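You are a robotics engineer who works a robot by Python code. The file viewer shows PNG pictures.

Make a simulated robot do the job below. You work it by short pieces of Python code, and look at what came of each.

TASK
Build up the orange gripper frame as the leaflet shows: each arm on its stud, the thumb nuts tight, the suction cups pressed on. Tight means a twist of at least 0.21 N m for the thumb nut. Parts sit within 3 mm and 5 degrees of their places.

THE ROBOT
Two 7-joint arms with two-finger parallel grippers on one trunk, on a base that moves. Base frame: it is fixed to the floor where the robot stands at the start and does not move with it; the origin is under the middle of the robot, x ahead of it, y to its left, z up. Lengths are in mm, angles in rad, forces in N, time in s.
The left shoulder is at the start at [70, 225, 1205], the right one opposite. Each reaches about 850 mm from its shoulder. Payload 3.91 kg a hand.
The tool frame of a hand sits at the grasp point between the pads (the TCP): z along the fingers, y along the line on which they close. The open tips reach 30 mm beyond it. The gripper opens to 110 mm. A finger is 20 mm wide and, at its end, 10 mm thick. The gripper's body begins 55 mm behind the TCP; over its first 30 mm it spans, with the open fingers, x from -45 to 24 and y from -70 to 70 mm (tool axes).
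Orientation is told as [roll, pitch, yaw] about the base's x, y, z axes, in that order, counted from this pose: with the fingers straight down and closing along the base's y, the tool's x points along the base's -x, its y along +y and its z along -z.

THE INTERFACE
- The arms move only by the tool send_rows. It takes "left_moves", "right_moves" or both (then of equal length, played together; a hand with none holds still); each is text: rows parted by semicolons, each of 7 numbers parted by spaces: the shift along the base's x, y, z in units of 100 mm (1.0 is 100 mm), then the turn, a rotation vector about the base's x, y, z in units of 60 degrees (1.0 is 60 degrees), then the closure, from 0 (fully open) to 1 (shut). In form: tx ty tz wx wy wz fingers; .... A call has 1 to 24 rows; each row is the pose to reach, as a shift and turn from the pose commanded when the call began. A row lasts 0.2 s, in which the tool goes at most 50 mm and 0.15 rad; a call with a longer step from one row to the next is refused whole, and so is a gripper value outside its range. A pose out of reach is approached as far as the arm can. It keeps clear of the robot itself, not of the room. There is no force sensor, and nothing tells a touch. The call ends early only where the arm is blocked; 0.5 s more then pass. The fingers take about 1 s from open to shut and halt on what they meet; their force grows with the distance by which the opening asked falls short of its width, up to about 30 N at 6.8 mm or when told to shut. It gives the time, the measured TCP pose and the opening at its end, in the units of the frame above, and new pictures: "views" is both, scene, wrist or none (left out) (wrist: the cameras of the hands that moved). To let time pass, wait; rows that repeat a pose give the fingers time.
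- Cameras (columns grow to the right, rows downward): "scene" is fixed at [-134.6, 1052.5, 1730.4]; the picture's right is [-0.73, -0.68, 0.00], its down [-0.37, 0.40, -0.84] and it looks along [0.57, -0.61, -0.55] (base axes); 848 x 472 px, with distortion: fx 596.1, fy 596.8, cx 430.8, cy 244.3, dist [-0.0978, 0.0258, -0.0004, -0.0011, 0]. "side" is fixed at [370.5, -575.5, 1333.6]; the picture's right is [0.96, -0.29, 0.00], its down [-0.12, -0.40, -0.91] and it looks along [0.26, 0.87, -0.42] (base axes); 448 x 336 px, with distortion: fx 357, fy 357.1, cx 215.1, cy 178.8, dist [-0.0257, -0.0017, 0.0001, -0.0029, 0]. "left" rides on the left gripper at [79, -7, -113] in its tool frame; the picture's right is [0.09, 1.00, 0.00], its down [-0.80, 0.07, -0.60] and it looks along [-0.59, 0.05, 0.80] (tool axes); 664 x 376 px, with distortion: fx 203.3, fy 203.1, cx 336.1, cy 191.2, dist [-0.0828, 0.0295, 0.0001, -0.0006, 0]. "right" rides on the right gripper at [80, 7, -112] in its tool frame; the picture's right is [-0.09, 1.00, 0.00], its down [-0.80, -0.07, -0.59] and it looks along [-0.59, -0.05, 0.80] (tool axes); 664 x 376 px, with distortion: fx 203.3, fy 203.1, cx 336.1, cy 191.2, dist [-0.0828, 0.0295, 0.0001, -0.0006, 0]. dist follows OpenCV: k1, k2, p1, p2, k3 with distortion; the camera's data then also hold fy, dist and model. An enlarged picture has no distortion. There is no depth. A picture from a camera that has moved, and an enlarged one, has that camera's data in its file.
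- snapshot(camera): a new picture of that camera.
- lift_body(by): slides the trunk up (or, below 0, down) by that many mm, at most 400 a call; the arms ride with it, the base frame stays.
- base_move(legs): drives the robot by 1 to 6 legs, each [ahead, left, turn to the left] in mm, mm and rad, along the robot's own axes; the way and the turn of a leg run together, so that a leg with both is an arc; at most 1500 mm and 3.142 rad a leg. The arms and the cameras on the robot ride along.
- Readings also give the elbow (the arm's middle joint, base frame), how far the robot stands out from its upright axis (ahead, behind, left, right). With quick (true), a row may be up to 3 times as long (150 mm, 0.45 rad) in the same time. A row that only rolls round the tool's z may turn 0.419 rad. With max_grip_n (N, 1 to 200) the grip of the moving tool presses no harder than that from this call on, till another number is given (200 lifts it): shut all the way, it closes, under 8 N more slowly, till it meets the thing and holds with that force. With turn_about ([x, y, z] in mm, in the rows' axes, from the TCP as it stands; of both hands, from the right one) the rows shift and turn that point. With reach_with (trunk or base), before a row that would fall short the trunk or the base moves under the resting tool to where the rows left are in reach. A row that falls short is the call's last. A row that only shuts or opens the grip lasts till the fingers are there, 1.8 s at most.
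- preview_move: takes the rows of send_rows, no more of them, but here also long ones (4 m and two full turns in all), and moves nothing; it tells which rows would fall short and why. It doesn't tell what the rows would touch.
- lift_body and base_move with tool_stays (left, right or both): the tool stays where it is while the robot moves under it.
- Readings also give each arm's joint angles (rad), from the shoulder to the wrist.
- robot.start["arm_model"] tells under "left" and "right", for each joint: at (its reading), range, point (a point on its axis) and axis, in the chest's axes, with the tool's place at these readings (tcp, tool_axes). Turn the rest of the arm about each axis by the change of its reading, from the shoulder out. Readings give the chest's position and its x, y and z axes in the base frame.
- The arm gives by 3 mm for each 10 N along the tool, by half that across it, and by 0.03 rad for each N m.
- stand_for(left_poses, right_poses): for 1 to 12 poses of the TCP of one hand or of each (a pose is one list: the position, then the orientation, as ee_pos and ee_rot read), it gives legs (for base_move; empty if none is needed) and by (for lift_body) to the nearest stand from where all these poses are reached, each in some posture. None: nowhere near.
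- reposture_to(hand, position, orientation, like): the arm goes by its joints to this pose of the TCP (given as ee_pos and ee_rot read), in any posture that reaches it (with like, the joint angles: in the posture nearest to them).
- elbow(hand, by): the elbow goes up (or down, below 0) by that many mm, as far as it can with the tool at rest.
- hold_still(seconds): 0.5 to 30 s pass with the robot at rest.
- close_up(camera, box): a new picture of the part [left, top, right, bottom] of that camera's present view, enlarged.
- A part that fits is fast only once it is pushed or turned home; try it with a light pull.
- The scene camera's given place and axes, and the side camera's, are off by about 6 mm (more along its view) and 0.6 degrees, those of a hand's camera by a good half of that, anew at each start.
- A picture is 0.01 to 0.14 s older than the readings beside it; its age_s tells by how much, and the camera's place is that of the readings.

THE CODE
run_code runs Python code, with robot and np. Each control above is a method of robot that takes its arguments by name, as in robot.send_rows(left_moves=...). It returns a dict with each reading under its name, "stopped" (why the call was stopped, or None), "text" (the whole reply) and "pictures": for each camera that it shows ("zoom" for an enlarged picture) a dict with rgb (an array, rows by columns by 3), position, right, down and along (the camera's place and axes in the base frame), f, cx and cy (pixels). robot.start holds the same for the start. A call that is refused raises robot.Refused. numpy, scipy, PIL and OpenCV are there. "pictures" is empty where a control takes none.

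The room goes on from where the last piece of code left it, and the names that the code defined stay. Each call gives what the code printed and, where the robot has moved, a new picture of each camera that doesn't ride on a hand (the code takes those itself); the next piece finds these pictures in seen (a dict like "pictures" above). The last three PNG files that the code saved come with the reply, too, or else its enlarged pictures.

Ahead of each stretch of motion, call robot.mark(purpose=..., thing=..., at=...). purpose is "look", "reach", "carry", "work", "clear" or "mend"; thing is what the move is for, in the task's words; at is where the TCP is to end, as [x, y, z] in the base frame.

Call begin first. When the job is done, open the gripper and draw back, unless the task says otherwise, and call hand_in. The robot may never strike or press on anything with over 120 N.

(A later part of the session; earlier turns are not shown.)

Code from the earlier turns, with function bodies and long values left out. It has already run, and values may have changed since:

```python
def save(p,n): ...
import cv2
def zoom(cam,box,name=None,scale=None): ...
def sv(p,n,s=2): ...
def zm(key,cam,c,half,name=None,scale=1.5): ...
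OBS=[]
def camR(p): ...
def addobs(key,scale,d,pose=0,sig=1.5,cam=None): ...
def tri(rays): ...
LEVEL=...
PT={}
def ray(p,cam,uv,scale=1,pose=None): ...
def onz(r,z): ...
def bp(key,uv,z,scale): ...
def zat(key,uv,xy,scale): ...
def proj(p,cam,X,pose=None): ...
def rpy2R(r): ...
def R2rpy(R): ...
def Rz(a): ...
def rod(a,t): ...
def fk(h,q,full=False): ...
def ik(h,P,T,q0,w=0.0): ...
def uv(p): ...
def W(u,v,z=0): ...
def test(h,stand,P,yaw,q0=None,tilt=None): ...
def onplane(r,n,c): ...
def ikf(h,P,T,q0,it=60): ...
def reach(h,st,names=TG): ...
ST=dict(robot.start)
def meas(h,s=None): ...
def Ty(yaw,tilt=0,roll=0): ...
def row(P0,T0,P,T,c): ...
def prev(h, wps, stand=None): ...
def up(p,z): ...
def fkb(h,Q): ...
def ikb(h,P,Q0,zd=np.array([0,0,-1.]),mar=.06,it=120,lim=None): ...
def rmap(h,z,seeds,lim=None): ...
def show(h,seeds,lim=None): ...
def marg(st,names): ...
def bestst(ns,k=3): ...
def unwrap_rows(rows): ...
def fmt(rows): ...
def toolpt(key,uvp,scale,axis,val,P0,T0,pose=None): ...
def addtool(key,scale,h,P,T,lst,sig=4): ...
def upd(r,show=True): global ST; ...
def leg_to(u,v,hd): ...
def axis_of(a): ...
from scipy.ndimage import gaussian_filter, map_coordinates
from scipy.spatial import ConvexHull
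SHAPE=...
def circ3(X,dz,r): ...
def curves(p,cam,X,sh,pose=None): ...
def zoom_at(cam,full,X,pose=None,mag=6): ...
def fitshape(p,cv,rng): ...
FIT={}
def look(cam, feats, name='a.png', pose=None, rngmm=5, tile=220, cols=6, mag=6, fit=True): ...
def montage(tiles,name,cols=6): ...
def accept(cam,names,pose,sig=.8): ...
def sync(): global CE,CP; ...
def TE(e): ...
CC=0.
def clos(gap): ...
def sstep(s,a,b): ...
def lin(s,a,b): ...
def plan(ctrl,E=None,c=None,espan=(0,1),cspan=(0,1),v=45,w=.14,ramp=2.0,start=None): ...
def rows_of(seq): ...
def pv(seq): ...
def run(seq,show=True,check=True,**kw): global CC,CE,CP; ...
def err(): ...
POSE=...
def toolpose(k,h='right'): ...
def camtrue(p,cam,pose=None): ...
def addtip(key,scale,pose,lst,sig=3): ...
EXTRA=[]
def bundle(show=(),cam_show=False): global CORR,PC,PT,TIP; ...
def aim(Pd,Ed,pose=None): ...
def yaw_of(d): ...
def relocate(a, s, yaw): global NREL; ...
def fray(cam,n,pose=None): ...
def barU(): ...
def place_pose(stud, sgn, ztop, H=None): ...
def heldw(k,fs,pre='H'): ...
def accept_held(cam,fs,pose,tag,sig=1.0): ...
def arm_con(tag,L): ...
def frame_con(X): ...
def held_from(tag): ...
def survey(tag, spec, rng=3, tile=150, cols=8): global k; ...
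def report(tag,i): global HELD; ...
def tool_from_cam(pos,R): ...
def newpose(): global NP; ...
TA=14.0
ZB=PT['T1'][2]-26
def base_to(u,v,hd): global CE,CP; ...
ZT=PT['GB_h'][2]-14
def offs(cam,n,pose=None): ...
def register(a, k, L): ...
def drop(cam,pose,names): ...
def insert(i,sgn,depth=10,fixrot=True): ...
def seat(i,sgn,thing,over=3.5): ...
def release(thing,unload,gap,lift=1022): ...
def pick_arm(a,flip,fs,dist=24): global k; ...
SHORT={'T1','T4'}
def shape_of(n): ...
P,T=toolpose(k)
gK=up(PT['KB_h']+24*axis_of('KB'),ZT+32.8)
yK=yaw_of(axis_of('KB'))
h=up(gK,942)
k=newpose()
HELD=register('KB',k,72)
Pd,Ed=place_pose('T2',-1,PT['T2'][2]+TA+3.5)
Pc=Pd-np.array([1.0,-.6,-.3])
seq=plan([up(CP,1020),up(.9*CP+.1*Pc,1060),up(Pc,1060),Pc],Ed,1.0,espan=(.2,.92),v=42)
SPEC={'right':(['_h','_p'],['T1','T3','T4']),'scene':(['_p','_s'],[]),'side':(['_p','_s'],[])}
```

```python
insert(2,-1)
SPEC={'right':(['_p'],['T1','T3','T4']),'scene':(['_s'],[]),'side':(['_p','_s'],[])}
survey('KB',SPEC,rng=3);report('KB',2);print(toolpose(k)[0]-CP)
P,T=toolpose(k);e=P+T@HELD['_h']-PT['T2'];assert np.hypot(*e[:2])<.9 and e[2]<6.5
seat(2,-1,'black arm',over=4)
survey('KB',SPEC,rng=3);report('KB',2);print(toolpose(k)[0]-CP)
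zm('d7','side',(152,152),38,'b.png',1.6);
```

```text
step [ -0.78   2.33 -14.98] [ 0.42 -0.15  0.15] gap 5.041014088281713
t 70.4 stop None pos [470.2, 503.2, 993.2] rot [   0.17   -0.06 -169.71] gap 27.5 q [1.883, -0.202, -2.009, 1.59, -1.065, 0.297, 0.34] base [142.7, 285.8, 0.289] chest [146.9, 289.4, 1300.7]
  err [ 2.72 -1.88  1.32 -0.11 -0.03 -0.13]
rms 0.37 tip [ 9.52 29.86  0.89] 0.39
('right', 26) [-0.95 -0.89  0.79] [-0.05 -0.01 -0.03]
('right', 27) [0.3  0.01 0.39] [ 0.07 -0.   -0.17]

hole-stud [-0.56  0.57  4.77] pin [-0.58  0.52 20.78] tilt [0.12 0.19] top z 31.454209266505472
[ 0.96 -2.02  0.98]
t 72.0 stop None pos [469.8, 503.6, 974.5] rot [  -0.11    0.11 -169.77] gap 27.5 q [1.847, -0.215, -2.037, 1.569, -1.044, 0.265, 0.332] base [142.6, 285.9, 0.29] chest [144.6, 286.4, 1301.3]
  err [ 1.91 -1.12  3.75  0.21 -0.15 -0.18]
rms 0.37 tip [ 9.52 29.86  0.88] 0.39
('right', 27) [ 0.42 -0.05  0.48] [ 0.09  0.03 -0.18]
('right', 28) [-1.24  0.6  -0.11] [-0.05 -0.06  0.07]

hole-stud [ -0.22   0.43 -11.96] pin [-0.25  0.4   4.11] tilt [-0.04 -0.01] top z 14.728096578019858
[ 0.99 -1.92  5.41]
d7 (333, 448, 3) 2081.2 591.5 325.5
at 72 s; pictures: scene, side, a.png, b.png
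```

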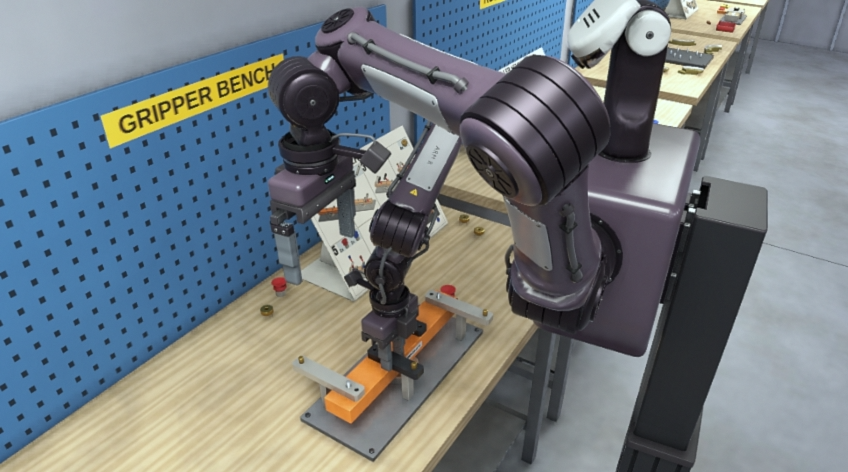

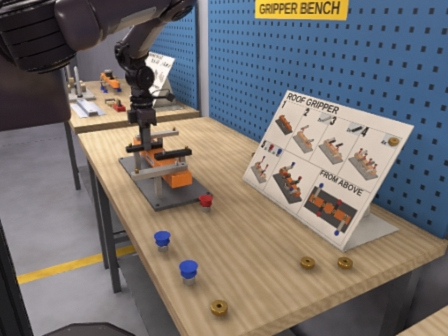

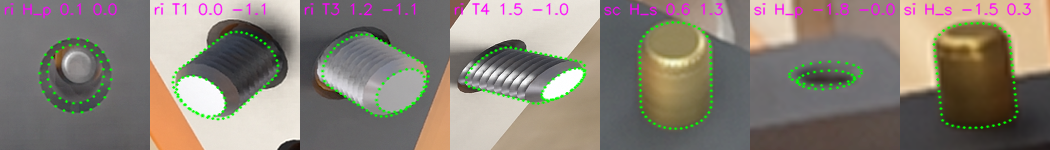

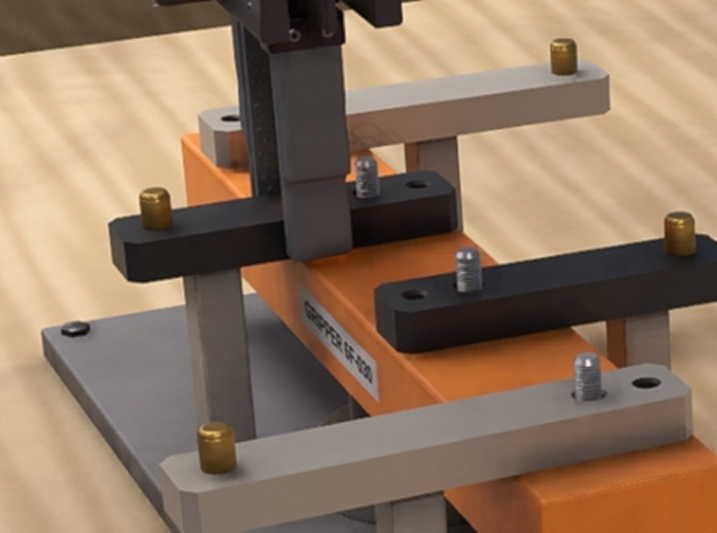

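```python
SHORT.add('T2')
zm('d8','side',(325,265),38,'a.png',2.2);zm('d9','side',(380,140),38,'b.png',2.2);zm('s8','scene',(400,165),70,'c.png',1.5);
```

```text
d8 (333, 448, 3) 2049.4 -413.0 -329.4
d9 (333, 448, 3) 2041.8 -730.6 393.8
s8 (475, 848, 3) 3591.9 610.4 719.9
at 72 s; pictures: a.png, b.png, c.png
```

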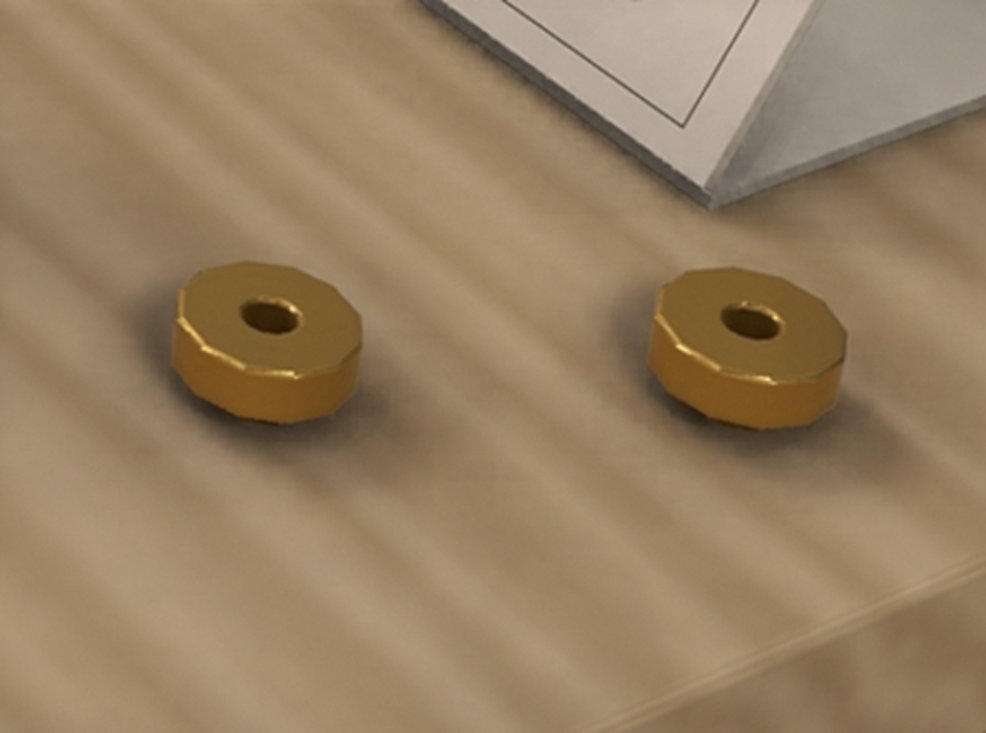

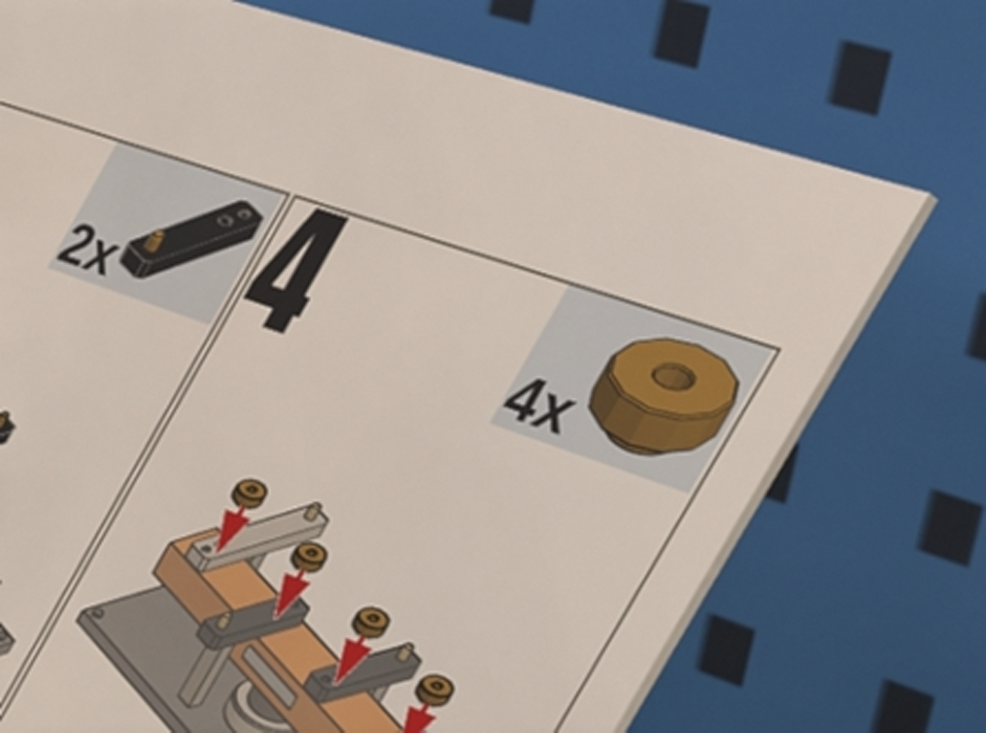

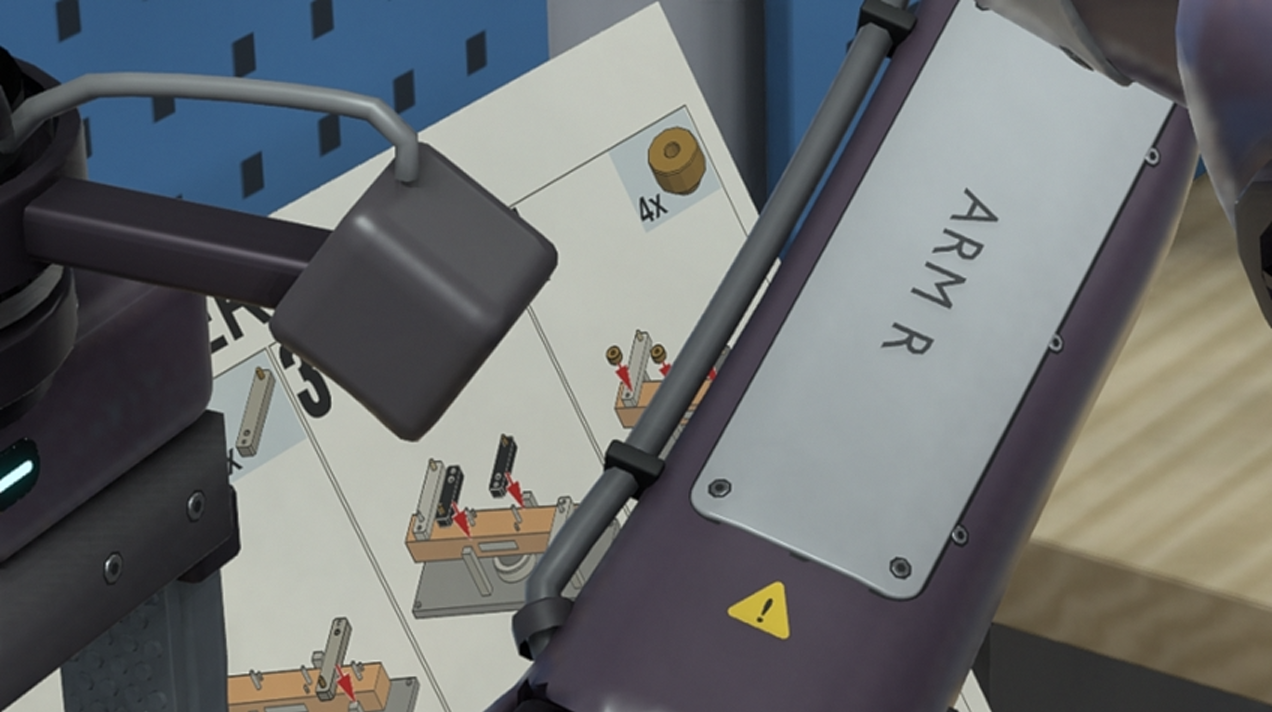

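```python
NPH={}
def poly3(X,dz,r,ph,n=6):
    a=np.radians(ph+15+30*np.arange(13));v=np.c_[r*np.cos(a),r*np.sin(a),dz+0*a]   # ph: direction of a flat's normal
    f=(np.arange(n)+.5)/n
    return X+(v[:-1,None]*(1-f)[None,:,None]+v[1:,None]*f[None,:,None]).reshape(-1,3)
def edge_score(p):
    im=gaussian_filter(p['rgb'].astype(float)**.6,(1,1,0));gy_,gx_=np.gradient(im,axis=(0,1))
    def sc(cv,D):
        pts=np.vstack(cv);nn=[]
        for c in cv:
            t=np.roll(c,-1,0)-np.roll(c,1,0);t/=np.linalg.norm(t,axis=1)[:,None]+1e-9;nn.append(np.c_[t[:,1],-t[:,0]])
        nn=np.vstack(nn);q=pts[None]+D[:,None];g=0
        for k_ in range(3):
            a=map_coordinates(gx_[...,k_],[q[...,1],q[...,0]],order=1,mode='nearest');b=map_coordinates(gy_[...,k_],[q[...,1],q[...,0]],order=1,mode='nearest')
            g=g+(a*nn[:,0]+b*nn[:,1])**2
        return (g**.3).mean(1)
    return sc
RN=15.0
def nut_curves(p,cam,X,ph,pose):
    a=np.radians(ph+15+30*np.arange(12))
    q=np.vstack([proj(p,cam,X+np.c_[r*np.cos(a),r*np.sin(a),dz+0*a],pose) for dz,r in[(0,RN-.7),(-.7,RN),(-9.5,RN)]]);q=q[ConvexHull(q).vertices];q=np.vstack([q,q[:1]])
    s=np.r_[0,np.cumsum(np.linalg.norm(np.diff(q,axis=0),axis=1))];t=np.linspace(0,s[-1],140,endpoint=False)
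    return [np.c_[np.interp(t,s,q[:,0]),np.interp(t,s,q[:,1])],proj(p,cam,poly3(X,0,RN-.7,ph),pose),proj(p,cam,circ3(X,0,4.9),pose)]
def nutlook(cam,n,X=None,pose=None,rngmm=3,tile=300,mag=6):
    X=np.array(PT[n] if X is None else X,float);full=robot.snapshot(camera=cam)['pictures'][cam];p=zoom_at(cam,full,X,pose,mag)
    o,R=camtrue(p,cam,pose);s=p['f']/((X-o)@R[:,2]);sc=edge_score(p);c=proj(p,cam,X,pose)[0]
    g=np.arange(-rngmm*s,rngmm*s+.1,1.5);D=np.array([[a,b] for a in g for b in g]);best=(-1,)
    for ph in range(0,30,5):
        v=sc(nut_curves(p,cam,X,ph,pose),D)
        if v.max()>best[0]: best=(v.max(),ph,D[v.argmax()])
    g=np.arange(-2,2.01,.25);D=best[2]+np.array([[a,b] for a in g for b in g]);p0=best[1];best=(-1,)
    for ph in np.arange(p0-6,p0+6.1,.5):
        v=sc(nut_curves(p,cam,X,ph,pose),D)
        if v.max()>best[0]: best=(v.max(),ph,D[v.argmax()])
    _,ph,d=best;cv=nut_curves(p,cam,X,ph,pose);al=np.vstack(cv)+d;mid=(al.min(0)+al.max(0))/2;kk=tile/((al.max(0)-al.min(0)).max()+10*s)
    M=np.array([[kk,0,tile/2-kk*mid[0]],[0,kk,tile/2-kk*mid[1]]]);t=cv2.warpAffine(p['rgb'],M,(tile,tile),flags=cv2.INTER_CUBIC)
    for q in (al@M[:,:2].T+M[:,2])[::2]: cv2.circle(t,(int(round(q[0]*16)),int(round(q[1]*16))),12,(0,255,0),-1,cv2.LINE_AA,4)
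    cv2.putText(t,'%s %s %.1f %.1f ph %.1f'%(cam[:2],n,d[0]/s,d[1]/s,ph%30),(3,14),0,.5,(255,0,255),1,cv2.LINE_AA)
    FIT.setdefault(cam,{})[n]=(p,c+d,M);NPH[(cam,n)]=ph%30;return [t]
t=[]
for cam,n in[('side','N2'),('side','N3'),('side','N4'),('scene','N1'),('scene','N3'),('scene','N4')]: t+=nutlook(cam,n,tile=220)
montage(t,'a.png');print(NPH,[PT[n] for n in('N1','N2','N3','N4')],PT['T2'],PT['GB_h'])
```

```text
{('side', 'N2'): np.float64(28.0), ('side', 'N3'): np.float64(27.0), ('side', 'N4'): np.float64(21.0), ('scene', 'N1'): np.float64(1.0), ('scene', 'N3'): np.float64(4.0), ('scene', 'N4'): np.float64(20.5)} [array([857.05, 531.23, 875.3 ]), array([ 511.41, -132.22,  875.31]), array([720.76, -67.43, 875.29]), array([793.84, -90.98, 875.3 ])] [492.36 506.67 970.21] [630.66  35.41 874.3 ]
at 72 s; pictures: a.png
```

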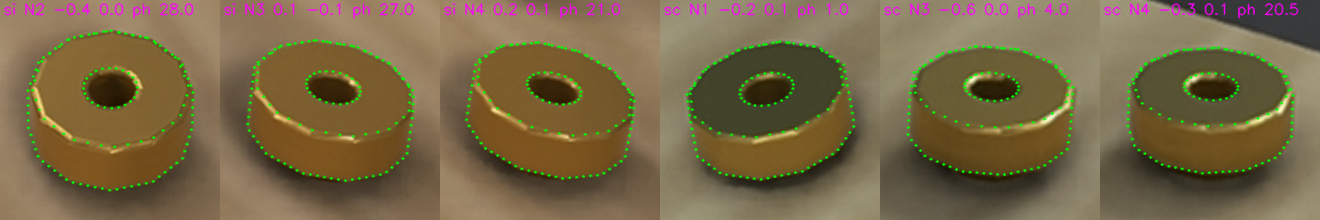

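```python
ZT=PT['GB_h'][2]-14;ZB=PT['T1'][2]-26
release('black arm',3.5,52)
gN=up(PT['N3'],ZT+33.5);h=up(gN,940)
robot.mark(purpose='reach',thing='thumb nut',at=gN.tolist())
seq=plan([up(CP,1050),up(.85*CP+.15*h,1070),up(h,1060),h],[0,0,270],clos(52),espan=(.1,.92),v=48)
print(len(seq));run(seq)
k=newpose()
t=look('right',['N2','U2','U1','N4'],rngmm=4,tile=260,name=None)
t+=nutlook('right','N3',rngmm=4,tile=260);montage(t,'a.png')
sv(robot.snapshot(camera='right')['pictures']['right'],'b.png',1.5)
```

```text
17
t 77.7 stop None pos [720.5, -67.8, 939.5] rot [ -0.06   0.   -90.24] gap 52.4 q [1.81, 1.229, -2.236, 1.401, -1.15, 0.15, -2.67] base [142.6, 285.9, 0.29] chest [146.3, 286.4, 1302.3]
  err [-0.26 -0.37 -0.5   0.    0.06 -0.24]
U1 outside
at 78 s; pictures: scene, side, a.png, b.png
```

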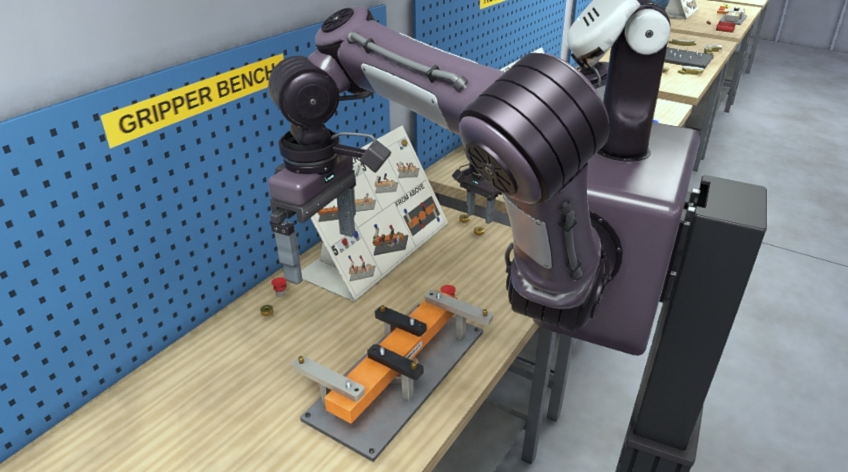

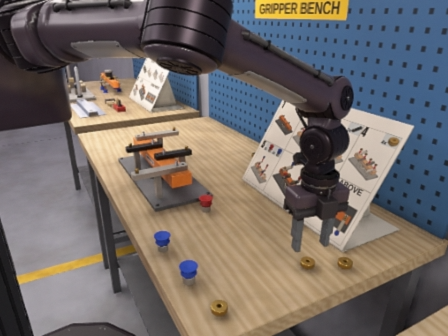

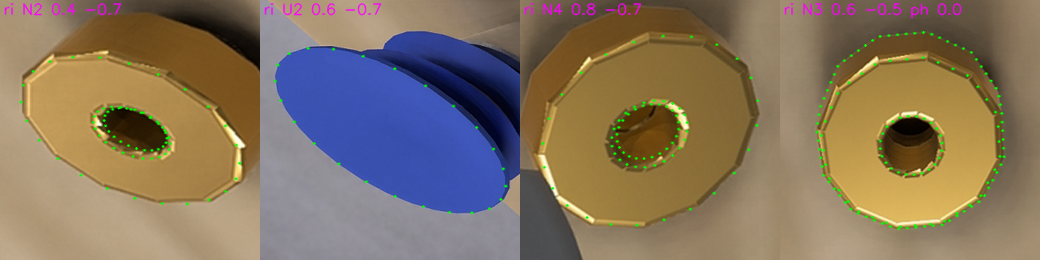

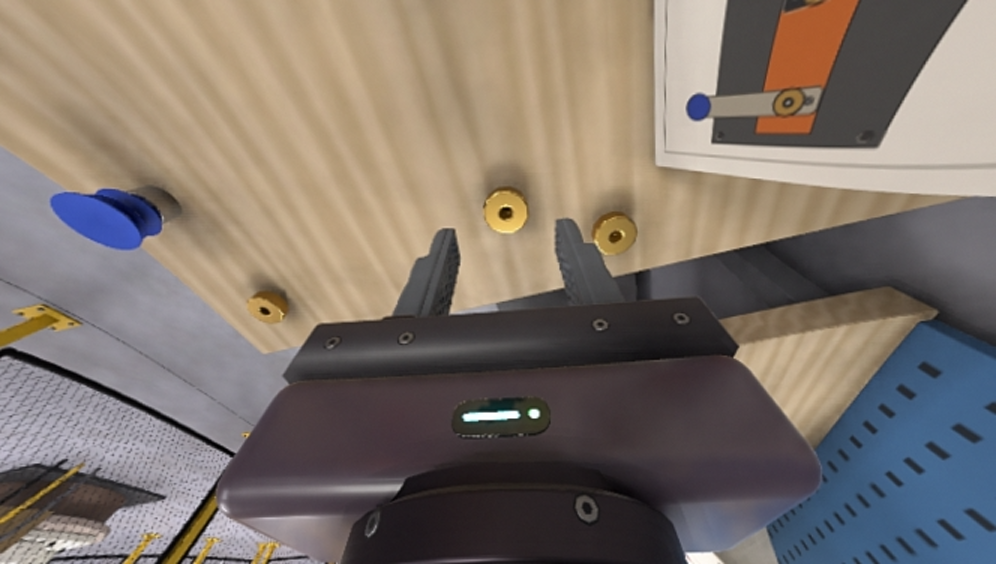

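```python
accept('right',['N3'],k,sig=1.2);accept('right',['N2','U2','N4'],k,sig=2.5);bundle(['N3'])
def pick_nut(n,y,others,tol=1.0):
    global k
    g=up(PT[n],ZT+33.5);Pc,Ec=aim(g,[0,0,y],k)
    run(plan([up(Pc,922),Pc],Ec,clos(46),espan=(0,.6),v=15))
    k=newpose();t=look('right',others,rngmm=3,tile=260,name=None) if others else [];oth=[o for o in others if o in FIT['right']]
    t+=nutlook('right',n,tile=260);montage(t,'c.png')
    assert np.abs(offs('right',n)).max()<3
    accept('right',[n],k,sig=1.2);accept('right',oth,k,sig=2.5);bundle()
    P,T=toolpose(k);x=T.T@(PT[n]-P);print('nut in tool',x,'tilt',np.degrees(T[:2,2]))
    seq=[]
    if abs(x[0])>tol: seq=[(CP+up(PT[n]-P,0),CE.copy(),CC)]
    run(seq+[((seq[0][0] if seq else CP),CE.copy(),1.0)]);assert 26<ST['right_finger_gap']<31
    return x
def held_nut(n,zt):
    # nut's top centre in the tool frame, from the hand camera
    kk=newpose();P,T=POSE[('right',kk)];t=nutlook('right',n,X=P+T@[0,0,zt],tile=260)
    o,d=fray('right',n);o=T.T@(o-P);d=T.T@d;x=o+d*(zt-o[2])/d[2];del POSE[('right',kk)]
    print('held nut',x,'phase in tool',(NPH[('right',n)]-np.degrees(R2rpy(T)[2])+15)%30-15);return x,t
x=pick_nut('N3',270,['N4','U2'])
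NX,t=held_nut('N3',x[2]);montage(t,'a.png')
```

```text
rms 0.36 tip [ 9.52 29.86  0.87] 0.39
('right', 28) [-1.23  0.59 -0.11] [-0.05 -0.06  0.07]
('right', 29) [-0.39 -0.31  0.19] [-0.    0.03  0.01]
N3 [720.91 -67.42 875.23]
t 79.2 stop None pos [721.6, -68.7, 894.3] rot [  0.06  -0.23 -89.84] gap 46.5 q [1.682, 1.178, -2.243, 1.344, -1.019, 0.157, -2.655] base [142.6, 285.9, 0.29] chest [146.3, 286.4, 1302.3]
  err [ 0.62 -1.93  0.34 -0.18  0.06 -0.09]
U2 outside
rms 0.36 tip [ 9.52 29.86  0.87] 0.39
('right', 29) [-0.34 -0.37  0.29] [-0.01  0.03  0.01]
('right', 30) [-0.3   0.37 -0.34] [0.01 0.02 0.  ]

nut in tool [ 0.97  0.6  19.88] tilt [-0.01 -0.3 ]
t 80.4 stop None pos [721.4, -68.7, 894.2] rot [ -0.23  -0.29 -89.78] gap 28.2 q [1.681, 1.175, -2.243, 1.34, -1.021, 0.162, -2.656] base [142.6, 285.9, 0.29] chest [146.3, 286.3, 1302.4]
  err [ 0.42 -1.93  0.24 -0.24  0.35 -0.03]
held nut [ 1.65 -0.1  19.88] phase in tool 0.3314508829924563
at 80 s; pictures: scene, side, c.png, a.png
```

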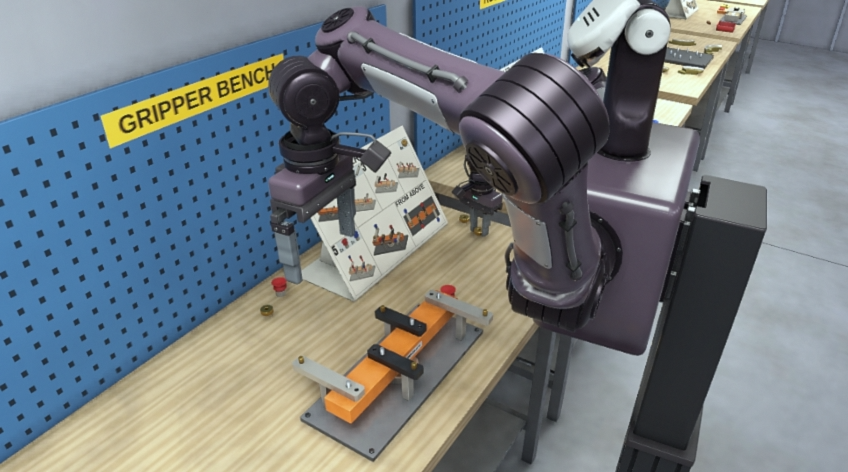

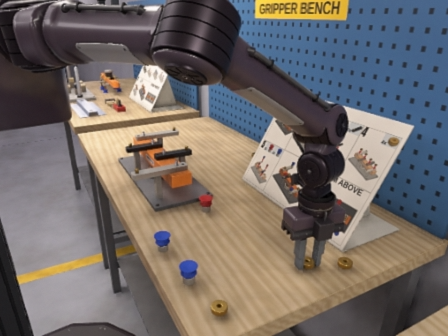

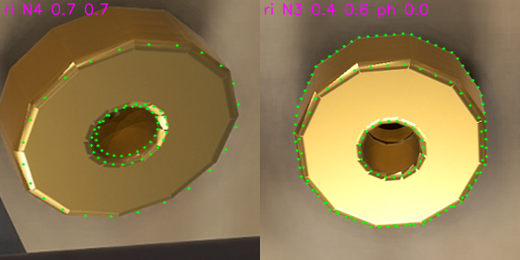

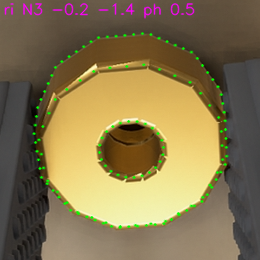

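```python
for i,(sg,L) in enumerate([(1,110),(-1,72),(1,72),(-1,110)],1):
    PT['A%d_s'%i]=up(PT['T%d'%i]+sg*L*barU(),PT['T%d'%i][2]-12+11.65)
LEVEL.append(['A%d_s'%i for i in(1,2,3,4)])
def nut_pose(i,ztop,yaw):
    T=TE([0,0,yaw]);return up(PT['T%d'%i],ztop)-T@NX
Pc=nut_pose(2,PT['T2'][2]+15+3.5,372)-np.array([1.0,-1.5,0.5])
robot.mark(purpose='carry',thing='thumb nut',at=nut_pose(2,PT['T2'][2]+15,372).tolist())
seq=plan([up(CP,1010),up(.8*CP+.2*Pc,1060),up(Pc,1065),Pc],[0,0,372],1.0,espan=(.08,.97),v=48)
print(len(seq),[(int(uv(p)[1]),int(p[2])) for p,e,c in seq]);run(seq)
NT=0
def survey_nut(tag,ff,cams_=('scene','side'),rng=3,tile=190,held=True):
    global k
    k=newpose();P,T=POSE[('right',k)];n='@'+tag;PT.setdefault(n,NX.copy())
    t=look('right',ff,rngmm=rng,name=None,tile=tile);accept('right',[f for f in ff if f in FIT['right']],k,sig=1.5)
    for cam in ('right',)+tuple(cams_):
        t+=nutlook(cam,n,X=P+T@PT[n],tile=tile,rngmm=rng);accept(cam,[n],k,sig=1.2 if cam=='right' else .6)
    montage(t,'a.png',7);bundle()
def report_nut(tag,i):
    global NX
    NX=PT['@'+tag].copy();P,T=toolpose(k);print('NX',NX,'nut-stud',P+T@NX-PT['T%d'%i],'tilt',np.degrees(T[:2,2]),'true-cmd',P-CP,'yaw',(np.degrees(R2rpy(T)[2])-CE[2]+180)%360-180)
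for i in(1,2,3,4):
    def f(X,i=i):
        n='A%d_s'%i
        if n not in X: return []
        return [(X[n][2]-X['T%d'%i][2]+.35)/.15,(np.linalg.norm((X[n]-X['T%d'%i])[:2])-[110,72,72,110][i-1])/.5]
    EXTRA.append(f)
survey_nut('Na',['T1','T3','T4','A2_s','A4_s']);report_nut('Na',2)
sv(robot.snapshot(camera='right')['pictures']['right'],'b.png',1.5);print(ST['text'][ST['text'].find('right joints'):][:90])
```

```text
18 [(-196, 911), (-190, 950), (-169, 991), (-132, 1018), (-89, 1033), (-45, 1041), (-4, 1046), (35, 1050), (73, 1053), (112, 1055), (151, 1056), (191, 1056), (233, 1056), (278, 1054), (323, 1049), (368, 1040), (403, 1023), (410, 1008)]
t 85.1 stop None pos [494.5, 506.2, 1008.6] rot [-0.11  0.11 11.86] gap 28.2 q [1.878, -0.164, -1.972, 1.534, -1.127, 0.318, -2.923] base [142.6, 285.9, 0.29] chest [146.9, 288.4, 1300.8]
  err [ 1.55 -2.4   0.52 -0.14  0.09 -0.14]
A4_s outside
rms 0.36 tip [ 9.52 29.86  0.86] 0.39
('right', 30) [-0.3   0.38 -0.34] [0.01 0.02 0.  ]
('right', 32) [ 0.21  0.27 -0.24] [ 0.01  0.01 -0.02]

NX [ 1.58  0.04 19.57] nut-stud [ 0.19 -1.44 20.32] tilt [-0.19 -0.11] true-cmd [ 1.2  -3.08  2.  ] yaw -0.13740179852561596
right joints allow a turn about the tool's z of: [6.109, -0.175]
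trunk travel left (down,
at 85 s; pictures: scene, side, a.png, b.png
```

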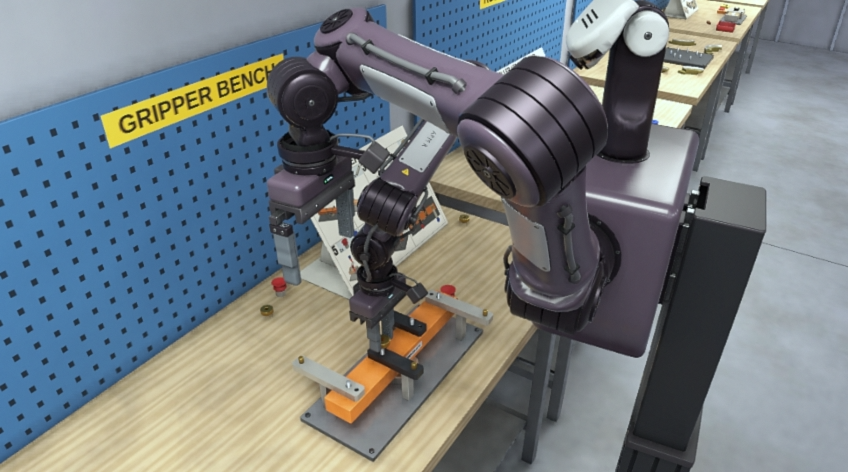

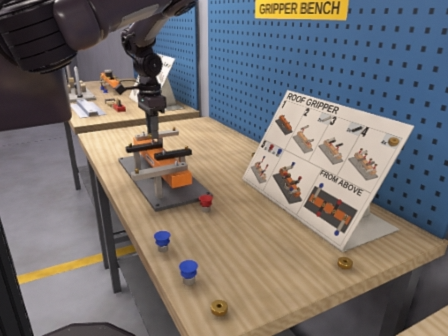

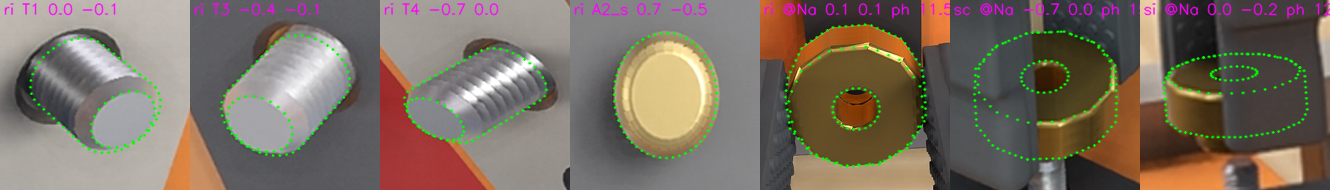

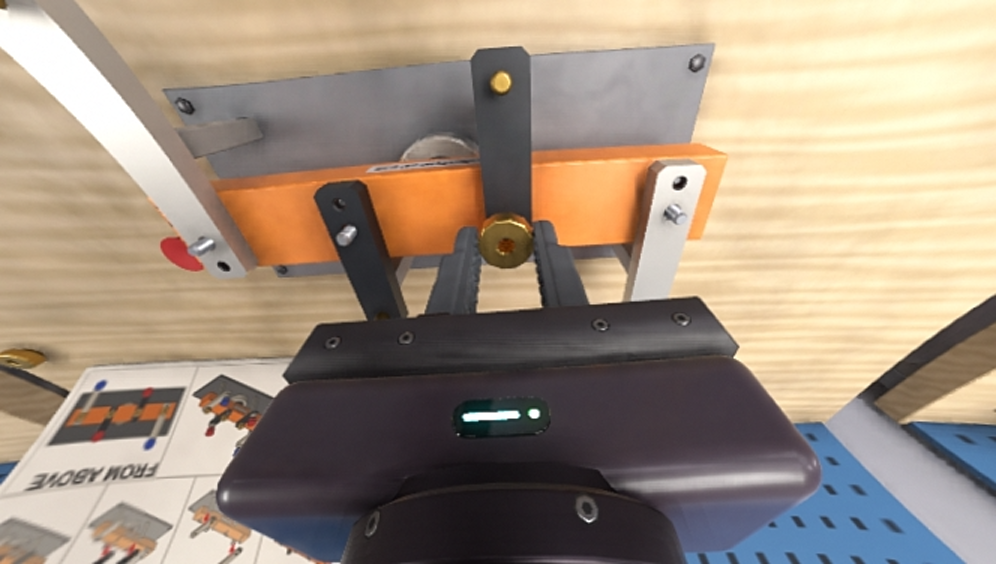

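```python
P,T=toolpose(k);e=P+T@NX-PT['T2'];Pc=CP-up(e,0);z0=CP[2]
run([(up(Pc,z0-d),CE.copy(),1.0) for d in(1.5,3.5,5.5,7.5,9.5,10.5)])
survey_nut('Na',['T1','T3','T4','A2_s']);report_nut('Na',2)
zm('d7','side',(152,145),38,'b.png',1.6);
```

```text
t 86.6 stop None pos [494.5, 508.0, 997.1] rot [-0.17  0.06 11.86] gap 28.2 q [1.855, -0.182, -1.991, 1.515, -1.115, 0.304, -2.925] base [142.6, 285.9, 0.29] chest [147.0, 288.3, 1300.8]
  err [ 1.74 -2.04 -0.48 -0.18  0.02 -0.14]
rms 0.36 tip [ 9.52 29.86  0.88] 0.40
('right', 32) [ 0.25  0.43 -0.21] [ 0.    0.   -0.03]
('right', 33) [-0.47 -1.46 -0.2 ] [0.01 0.01 0.01]

NX [ 1.59 -0.03 19.59] nut-stud [0.03 0.2  8.24] tilt [-0.   -0.24] true-cmd [ 1.2  -2.68  0.49] yaw -0.15979037656040873
d7 (333, 448, 3) 2084.4 592.4 366.8
at 87 s; pictures: scene, side, a.png, b.png
```

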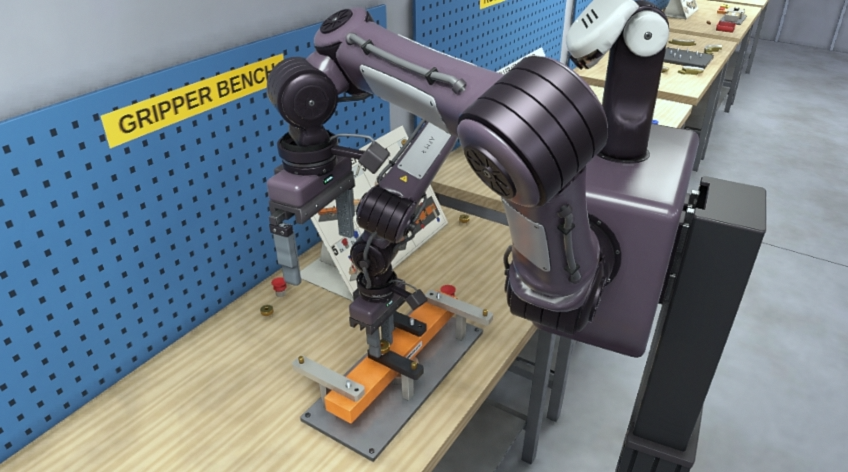

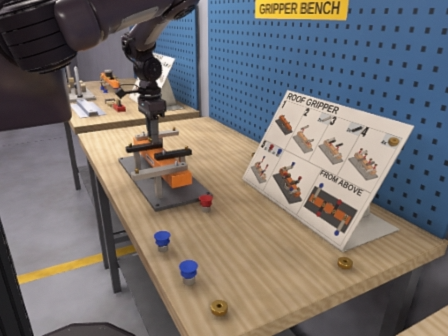

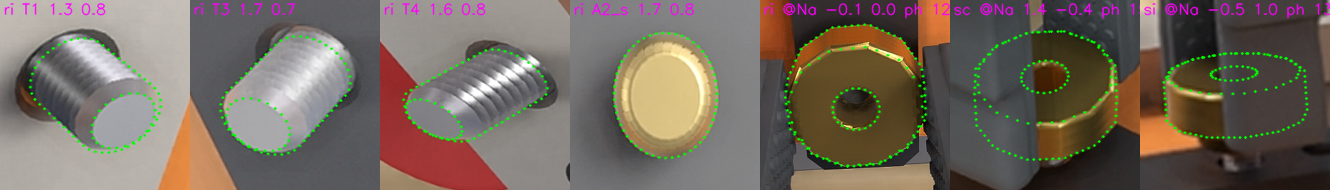

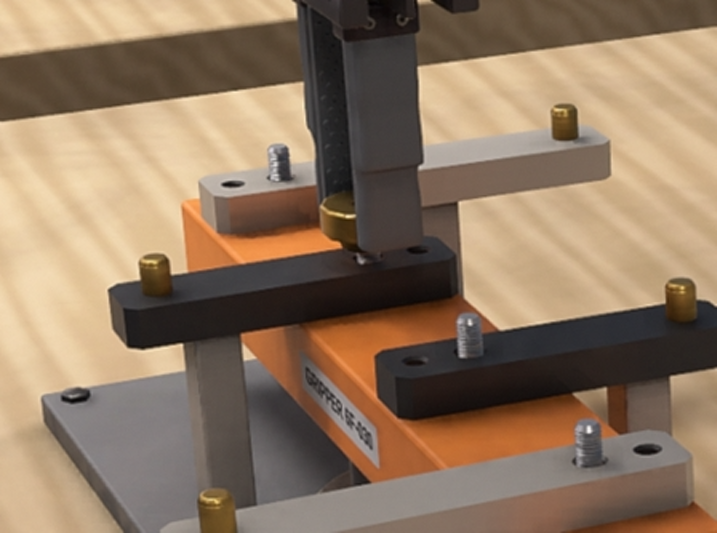

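```python
z0=CP[2]
run([(up(CP,z0-d),CE.copy(),1.0) for d in(2,4,5)])
survey_nut('Na',['T1','T3','T4','A2_s'],cams_=());report_nut('Na',2)
```

```text
t 87.4 stop None pos [494.5, 508.0, 997.1] rot [-0.17  0.06 11.86] gap 28.2 q [1.854, -0.183, -1.995, 1.506, -1.115, 0.307, -2.929] base [142.6, 285.9, 0.29] chest [145.0, 288.3, 1301.1]
  err [ 1.74 -2.04  4.52 -0.18  0.02 -0.14]
rms 0.36 tip [ 9.53 29.87  0.9 ] 0.42
('right', 33) [-0.41 -1.34 -0.19] [0.01 0.01 0.01]
('right', 34) [-0.42 -1.31 -0.15] [0.01 0.01 0.02]

NX [ 1.61 -0.08 19.56] nut-stud [0.05 0.19 8.23] tilt [-0.03 -0.25] true-cmd [ 1.28 -2.57  5.49] yaw -0.15721672448233903
at 87 s; pictures: scene, side, a.png
```

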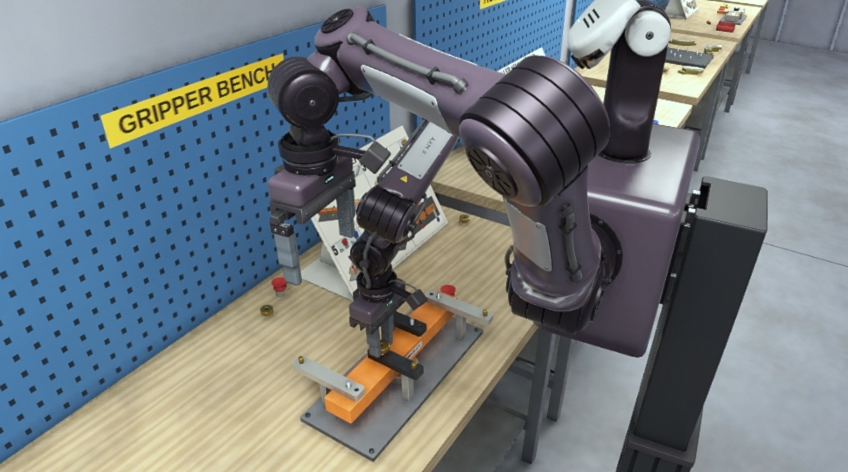

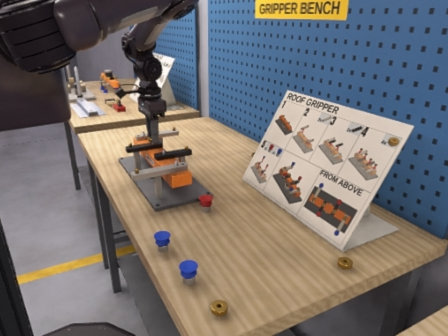

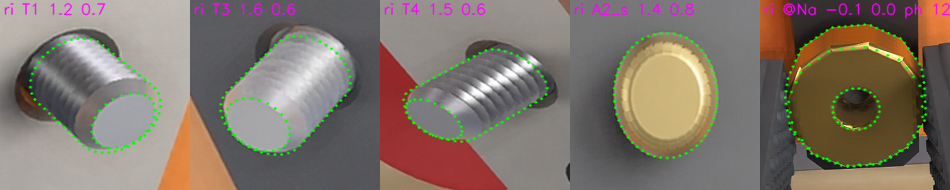

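```python
def twist(dyaw,dz=0,about=None,c=None,step=23.5,shift=None):
    n=int(np.ceil(abs(dyaw)/step));a=np.zeros(3) if about is None else up(about,0);T0=TE(CE);ax=CP+T0@a;seq=[]
    for i in range(1,n+1):
        e=CE+[0,0,dyaw*i/n];p=ax-TE(e)@a+[0,0,dz*i/n]+(0 if shift is None else np.array(shift)*i/n)
        seq.append((p,e,CC if c is None else c))
    return seq
def runq(seq,**kw):
    try: return run(seq,**kw)
    except robot.Refused as e:
        print('refused:',e);return run(seq,quick=True,**kw)
robot.mark(purpose='work',thing='thumb nut',at=nut_pose(2,PT['T2'][2]+3,372).tolist())
runq(twist(-330,.5,about=NX))
survey_nut('Na',['T1','T3','T4','A2_s'],cams_=());report_nut('Na',2);print(NPH[('right','@Na')],CE)
sv(robot.snapshot(camera='right')['pictures']['right'],'b.png',1.5)
```

```text
t 90.9 stop None pos [495.1, 507.5, 995.6] rot [-0.34  0.06 41.6 ] gap 28.2 q [1.703, -0.145, -1.85, 1.461, -1.292, 0.159, 2.742] base [142.6, 285.9, 0.29] chest [146.6, 287.9, 1302.7]
  err [ 2.76 -3.26  2.52 -0.29 -0.19 -0.4 ]
T4 outside
rms 0.37 tip [ 9.53 29.87  0.91] 0.42
('right', 34) [-0.34 -1.31 -0.2 ] [0.01 0.01 0.02]
('right', 35) [-1.04  0.12  0.94] [0.06 0.01 0.04]

NX [ 1.61 -0.08 19.51] nut-stud [-0.    0.1   7.65] tilt [ 0.09 -0.2 ] true-cmd [ 1.26 -2.68  4.36] yaw -0.2594586357984099
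12.0 [ 0.  0. 42.]
at 91 s; pictures: scene, side, a.png, b.png
```

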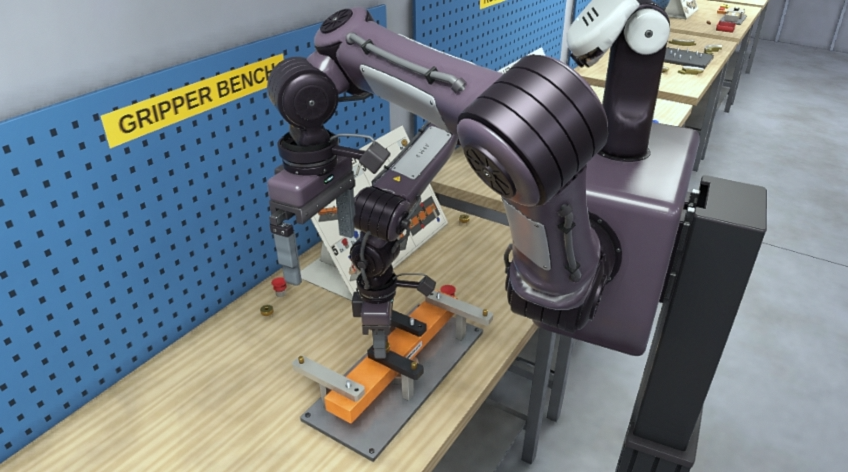

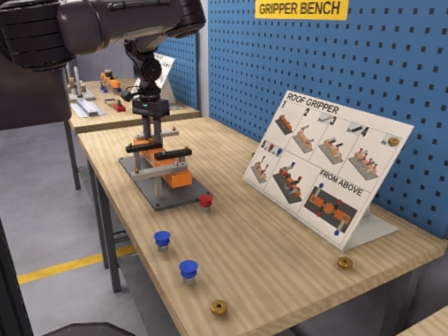

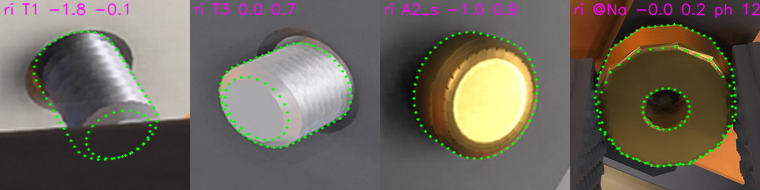

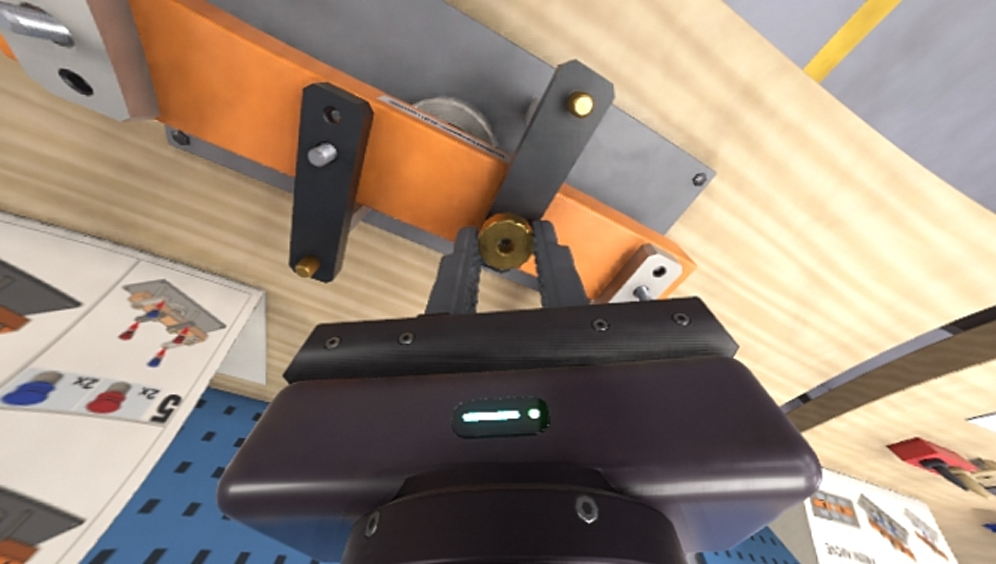

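```python
def regrip(dyaw,dz=0,shift=None,**kw):
    global CP,CE,CC
    c=clos(40);p0,e0,c0=CP.copy(),CE.copy(),CC
    seq=[]
    if abs(dz)>.3: seq.append((p0+[0,0,dz],e0,c0))
    seq.append((p0+[0,0,dz],e0,c))
    CP=p0+[0,0,dz];tw=twist(dyaw,c=c,shift=shift,step=23.7);CP=p0
    seq+=tw+[(tw[-1][0],tw[-1][1],1.0)]
    return runq(seq,**kw)
regrip(330,3.3,shift=up(TE(CE)@NX,0))
NX=np.array([0,0,19.5]);NT=0
def nut_state(i,ff,**kw):
    global NT
    tag='N%d'%NT;survey_nut(tag,ff,cams_=kw.pop('cams_',()),**kw);report_nut(tag,i)
    P,T=toolpose(k);print('phase in tool',(NPH[('right','@'+tag)]-np.degrees(R2rpy(T)[2])+15)%30-15,'gap',ST['right_finger_gap'])
def on_stud(tag,i,pose):
    def f(X):
        if '@'+tag not in X: return []
        P,T=TPOSE[pose];return list((P+T@X['@'+tag]-X['T%d'%i])[:2]/.1)
    return f
def nut_height(i,ff,tile=190,name='a.png',side=True):
    # the nut is on the stud's axis: its height comes from the rays; the tool pose from the fixed features
    global k,NX
    k=newpose();t=look('right',ff,rngmm=3,name=None,tile=tile);ok=[f for f in ff if f in FIT['right']];accept('right',ok,k,sig=1.5)
    import io,contextlib
    with contextlib.redirect_stdout(io.StringIO()): bundle()
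    P,T=toolpose(k);S=PT['T%d'%i];g=up(S,(P+T@NX)[2]);out=[]
    for cam in ['right']+(['side','scene'] if side else []):
        t+=nutlook(cam,'nut',X=g,pose=k if cam=='right' else None,tile=tile,rngmm=2)
        o,d=fray(cam,'nut',k if cam=='right' else None);s=(S[:2]-o[:2])@d[:2]/(d[:2]@d[:2]);X=o+s*d;out.append(X[2]-S[2])
    if name: montage(t,name,7)
    X=up(S,S[2]+out[0]);NX=T.T@(X-P);y=np.degrees(R2rpy(T)[2])
    print('nut top above stud',np.array(out),'in tool',NX,'true-cmd',P-CP,'yaw lag %.2f'%((y-CE[2]+180)%360-180),'phase %.1f'%NPH[('right','nut')],'in tool %.1f'%((NPH[('right','nut')]-y+15)%30-15),'gap',ST['right_finger_gap'])
    return out[0]
nut_height(2,['T1','T3','T4','A2_s'],name='b.png')
runq(twist(-330,-1.15,about=NX,step=23.7))
nut_height(2,['T3','A2_s','A3_s']);
```

```text
t 95.5 stop None pos [492.5, 507.8, 997.0] rot [-0.52 -0.11 12.09] gap 28.2 q [2.075, -0.288, -2.203, 1.58, -0.789, 0.475, -2.731] base [142.7, 285.8, 0.289] chest [146.4, 288.3, 1298.7]
  err [ 1.31 -1.83  0.62 -0.48 -0.22  0.09]
nut top above stud [6.89 7.22 6.97] in tool [ 0.17 -0.15 19.26] true-cmd [ 1.39 -2.56  0.01] yaw lag -0.09 phase 12.0 in tool 0.1 gap 28.2
t 99.0 stop None pos [491.9, 507.0, 995.0] rot [-0.23 -0.06 41.77] gap 28.2 q [1.724, -0.145, -1.871, 1.477, -1.267, 0.176, 2.761] base [142.6, 285.9, 0.29] chest [146.3, 289.4, 1302.9]
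  err [ 0.81 -2.67 -0.23 -0.13 -0.2  -0.23]
nut top above stud [6.68 5.82 5.63] in tool [ 0.27 -0.16 19.22] true-cmd [ 1.53 -2.5   0.94] yaw lag -0.39 phase 12.5 in tool 0.9 gap 28.2
at 99 s; pictures: scene, side, b.png, a.png
```

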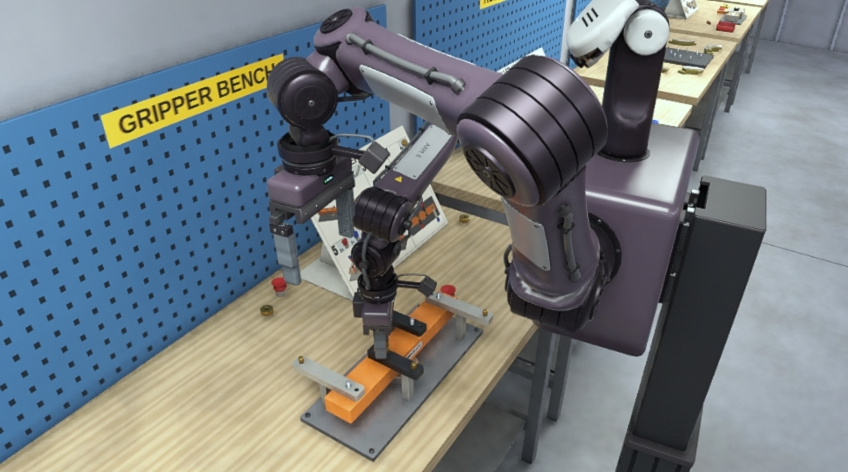

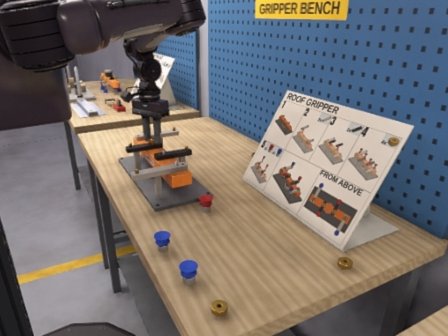

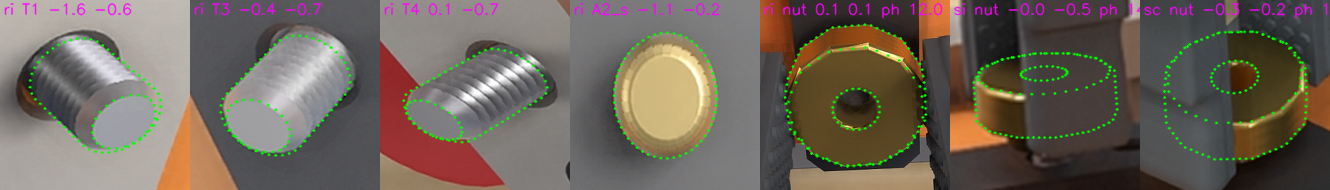

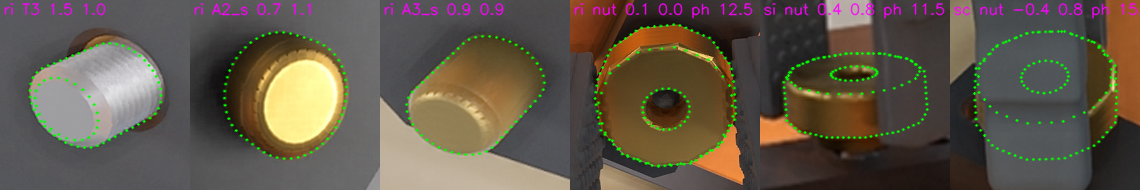

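```python
OBS[:]=[o for o in OBS if not(o['cam']=='right' and o['pose'] in(35,k))]
for _ in range(2):
    regrip(330,show=False)
    runq(twist(-330,-1.15,step=23.7))
nut_height(2,['T3','A2_s','A3_s'],name='b.png');OBS[:]=[o for o in OBS if not(o['cam']=='right' and o['pose']==k)]
regrip(330)
nut_height(2,['T1','T3','T4','A2_s']);
zm('d7','side',(152,145),38,'c.png',2);
```

```text
t 106.7 stop None pos [490.7, 506.2, 994.2] rot [-0.23  0.17 41.77] gap 28.2 q [1.707, -0.141, -1.857, 1.473, -1.285, 0.164, 2.751] base [142.6, 285.9, 0.29] chest [146.1, 288.3, 1303.8]
  err [-0.39 -3.47  0.12 -0.29 -0.03 -0.23]
t 114.8 stop None pos [491.1, 505.4, 992.6] rot [-0.23  0.17 41.65] gap 28.2 q [1.712, -0.14, -1.85, 1.475, -1.292, 0.166, 2.754] base [142.6, 285.9, 0.29] chest [146.5, 288.7, 1297.8]
  err [ 0.01 -4.27 -0.33 -0.29 -0.02 -0.35]
nut top above stud [3.96 3.34 3.62] in tool [-1.05 -0.13 19.29] true-cmd [ 0.46 -3.4   0.56] yaw lag -0.39 phase 12.0 in tool 0.4 gap 28.2
t 119.3 stop None pos [492.1, 508.4, 992.8] rot [-0.34 -0.11 12.09] gap 28.3 q [2.059, -0.288, -2.204, 1.578, -0.792, 0.459, -2.735] base [142.6, 285.9, 0.29] chest [145.5, 288.6, 1300.4]
  err [ 1.01 -1.27 -0.13 -0.31 -0.18  0.09]
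nut top above stud [3.85 3.6  3.67] in tool [-0.38 -0.17 19.44] true-cmd [ 0.93 -2.68  0.66] yaw lag -0.08 phase 11.5 in tool -0.4 gap 28.3
d7 (333, 448, 3) 2084.4 592.4 366.8
at 119 s; pictures: scene, side, b.png, a.png, c.png
```

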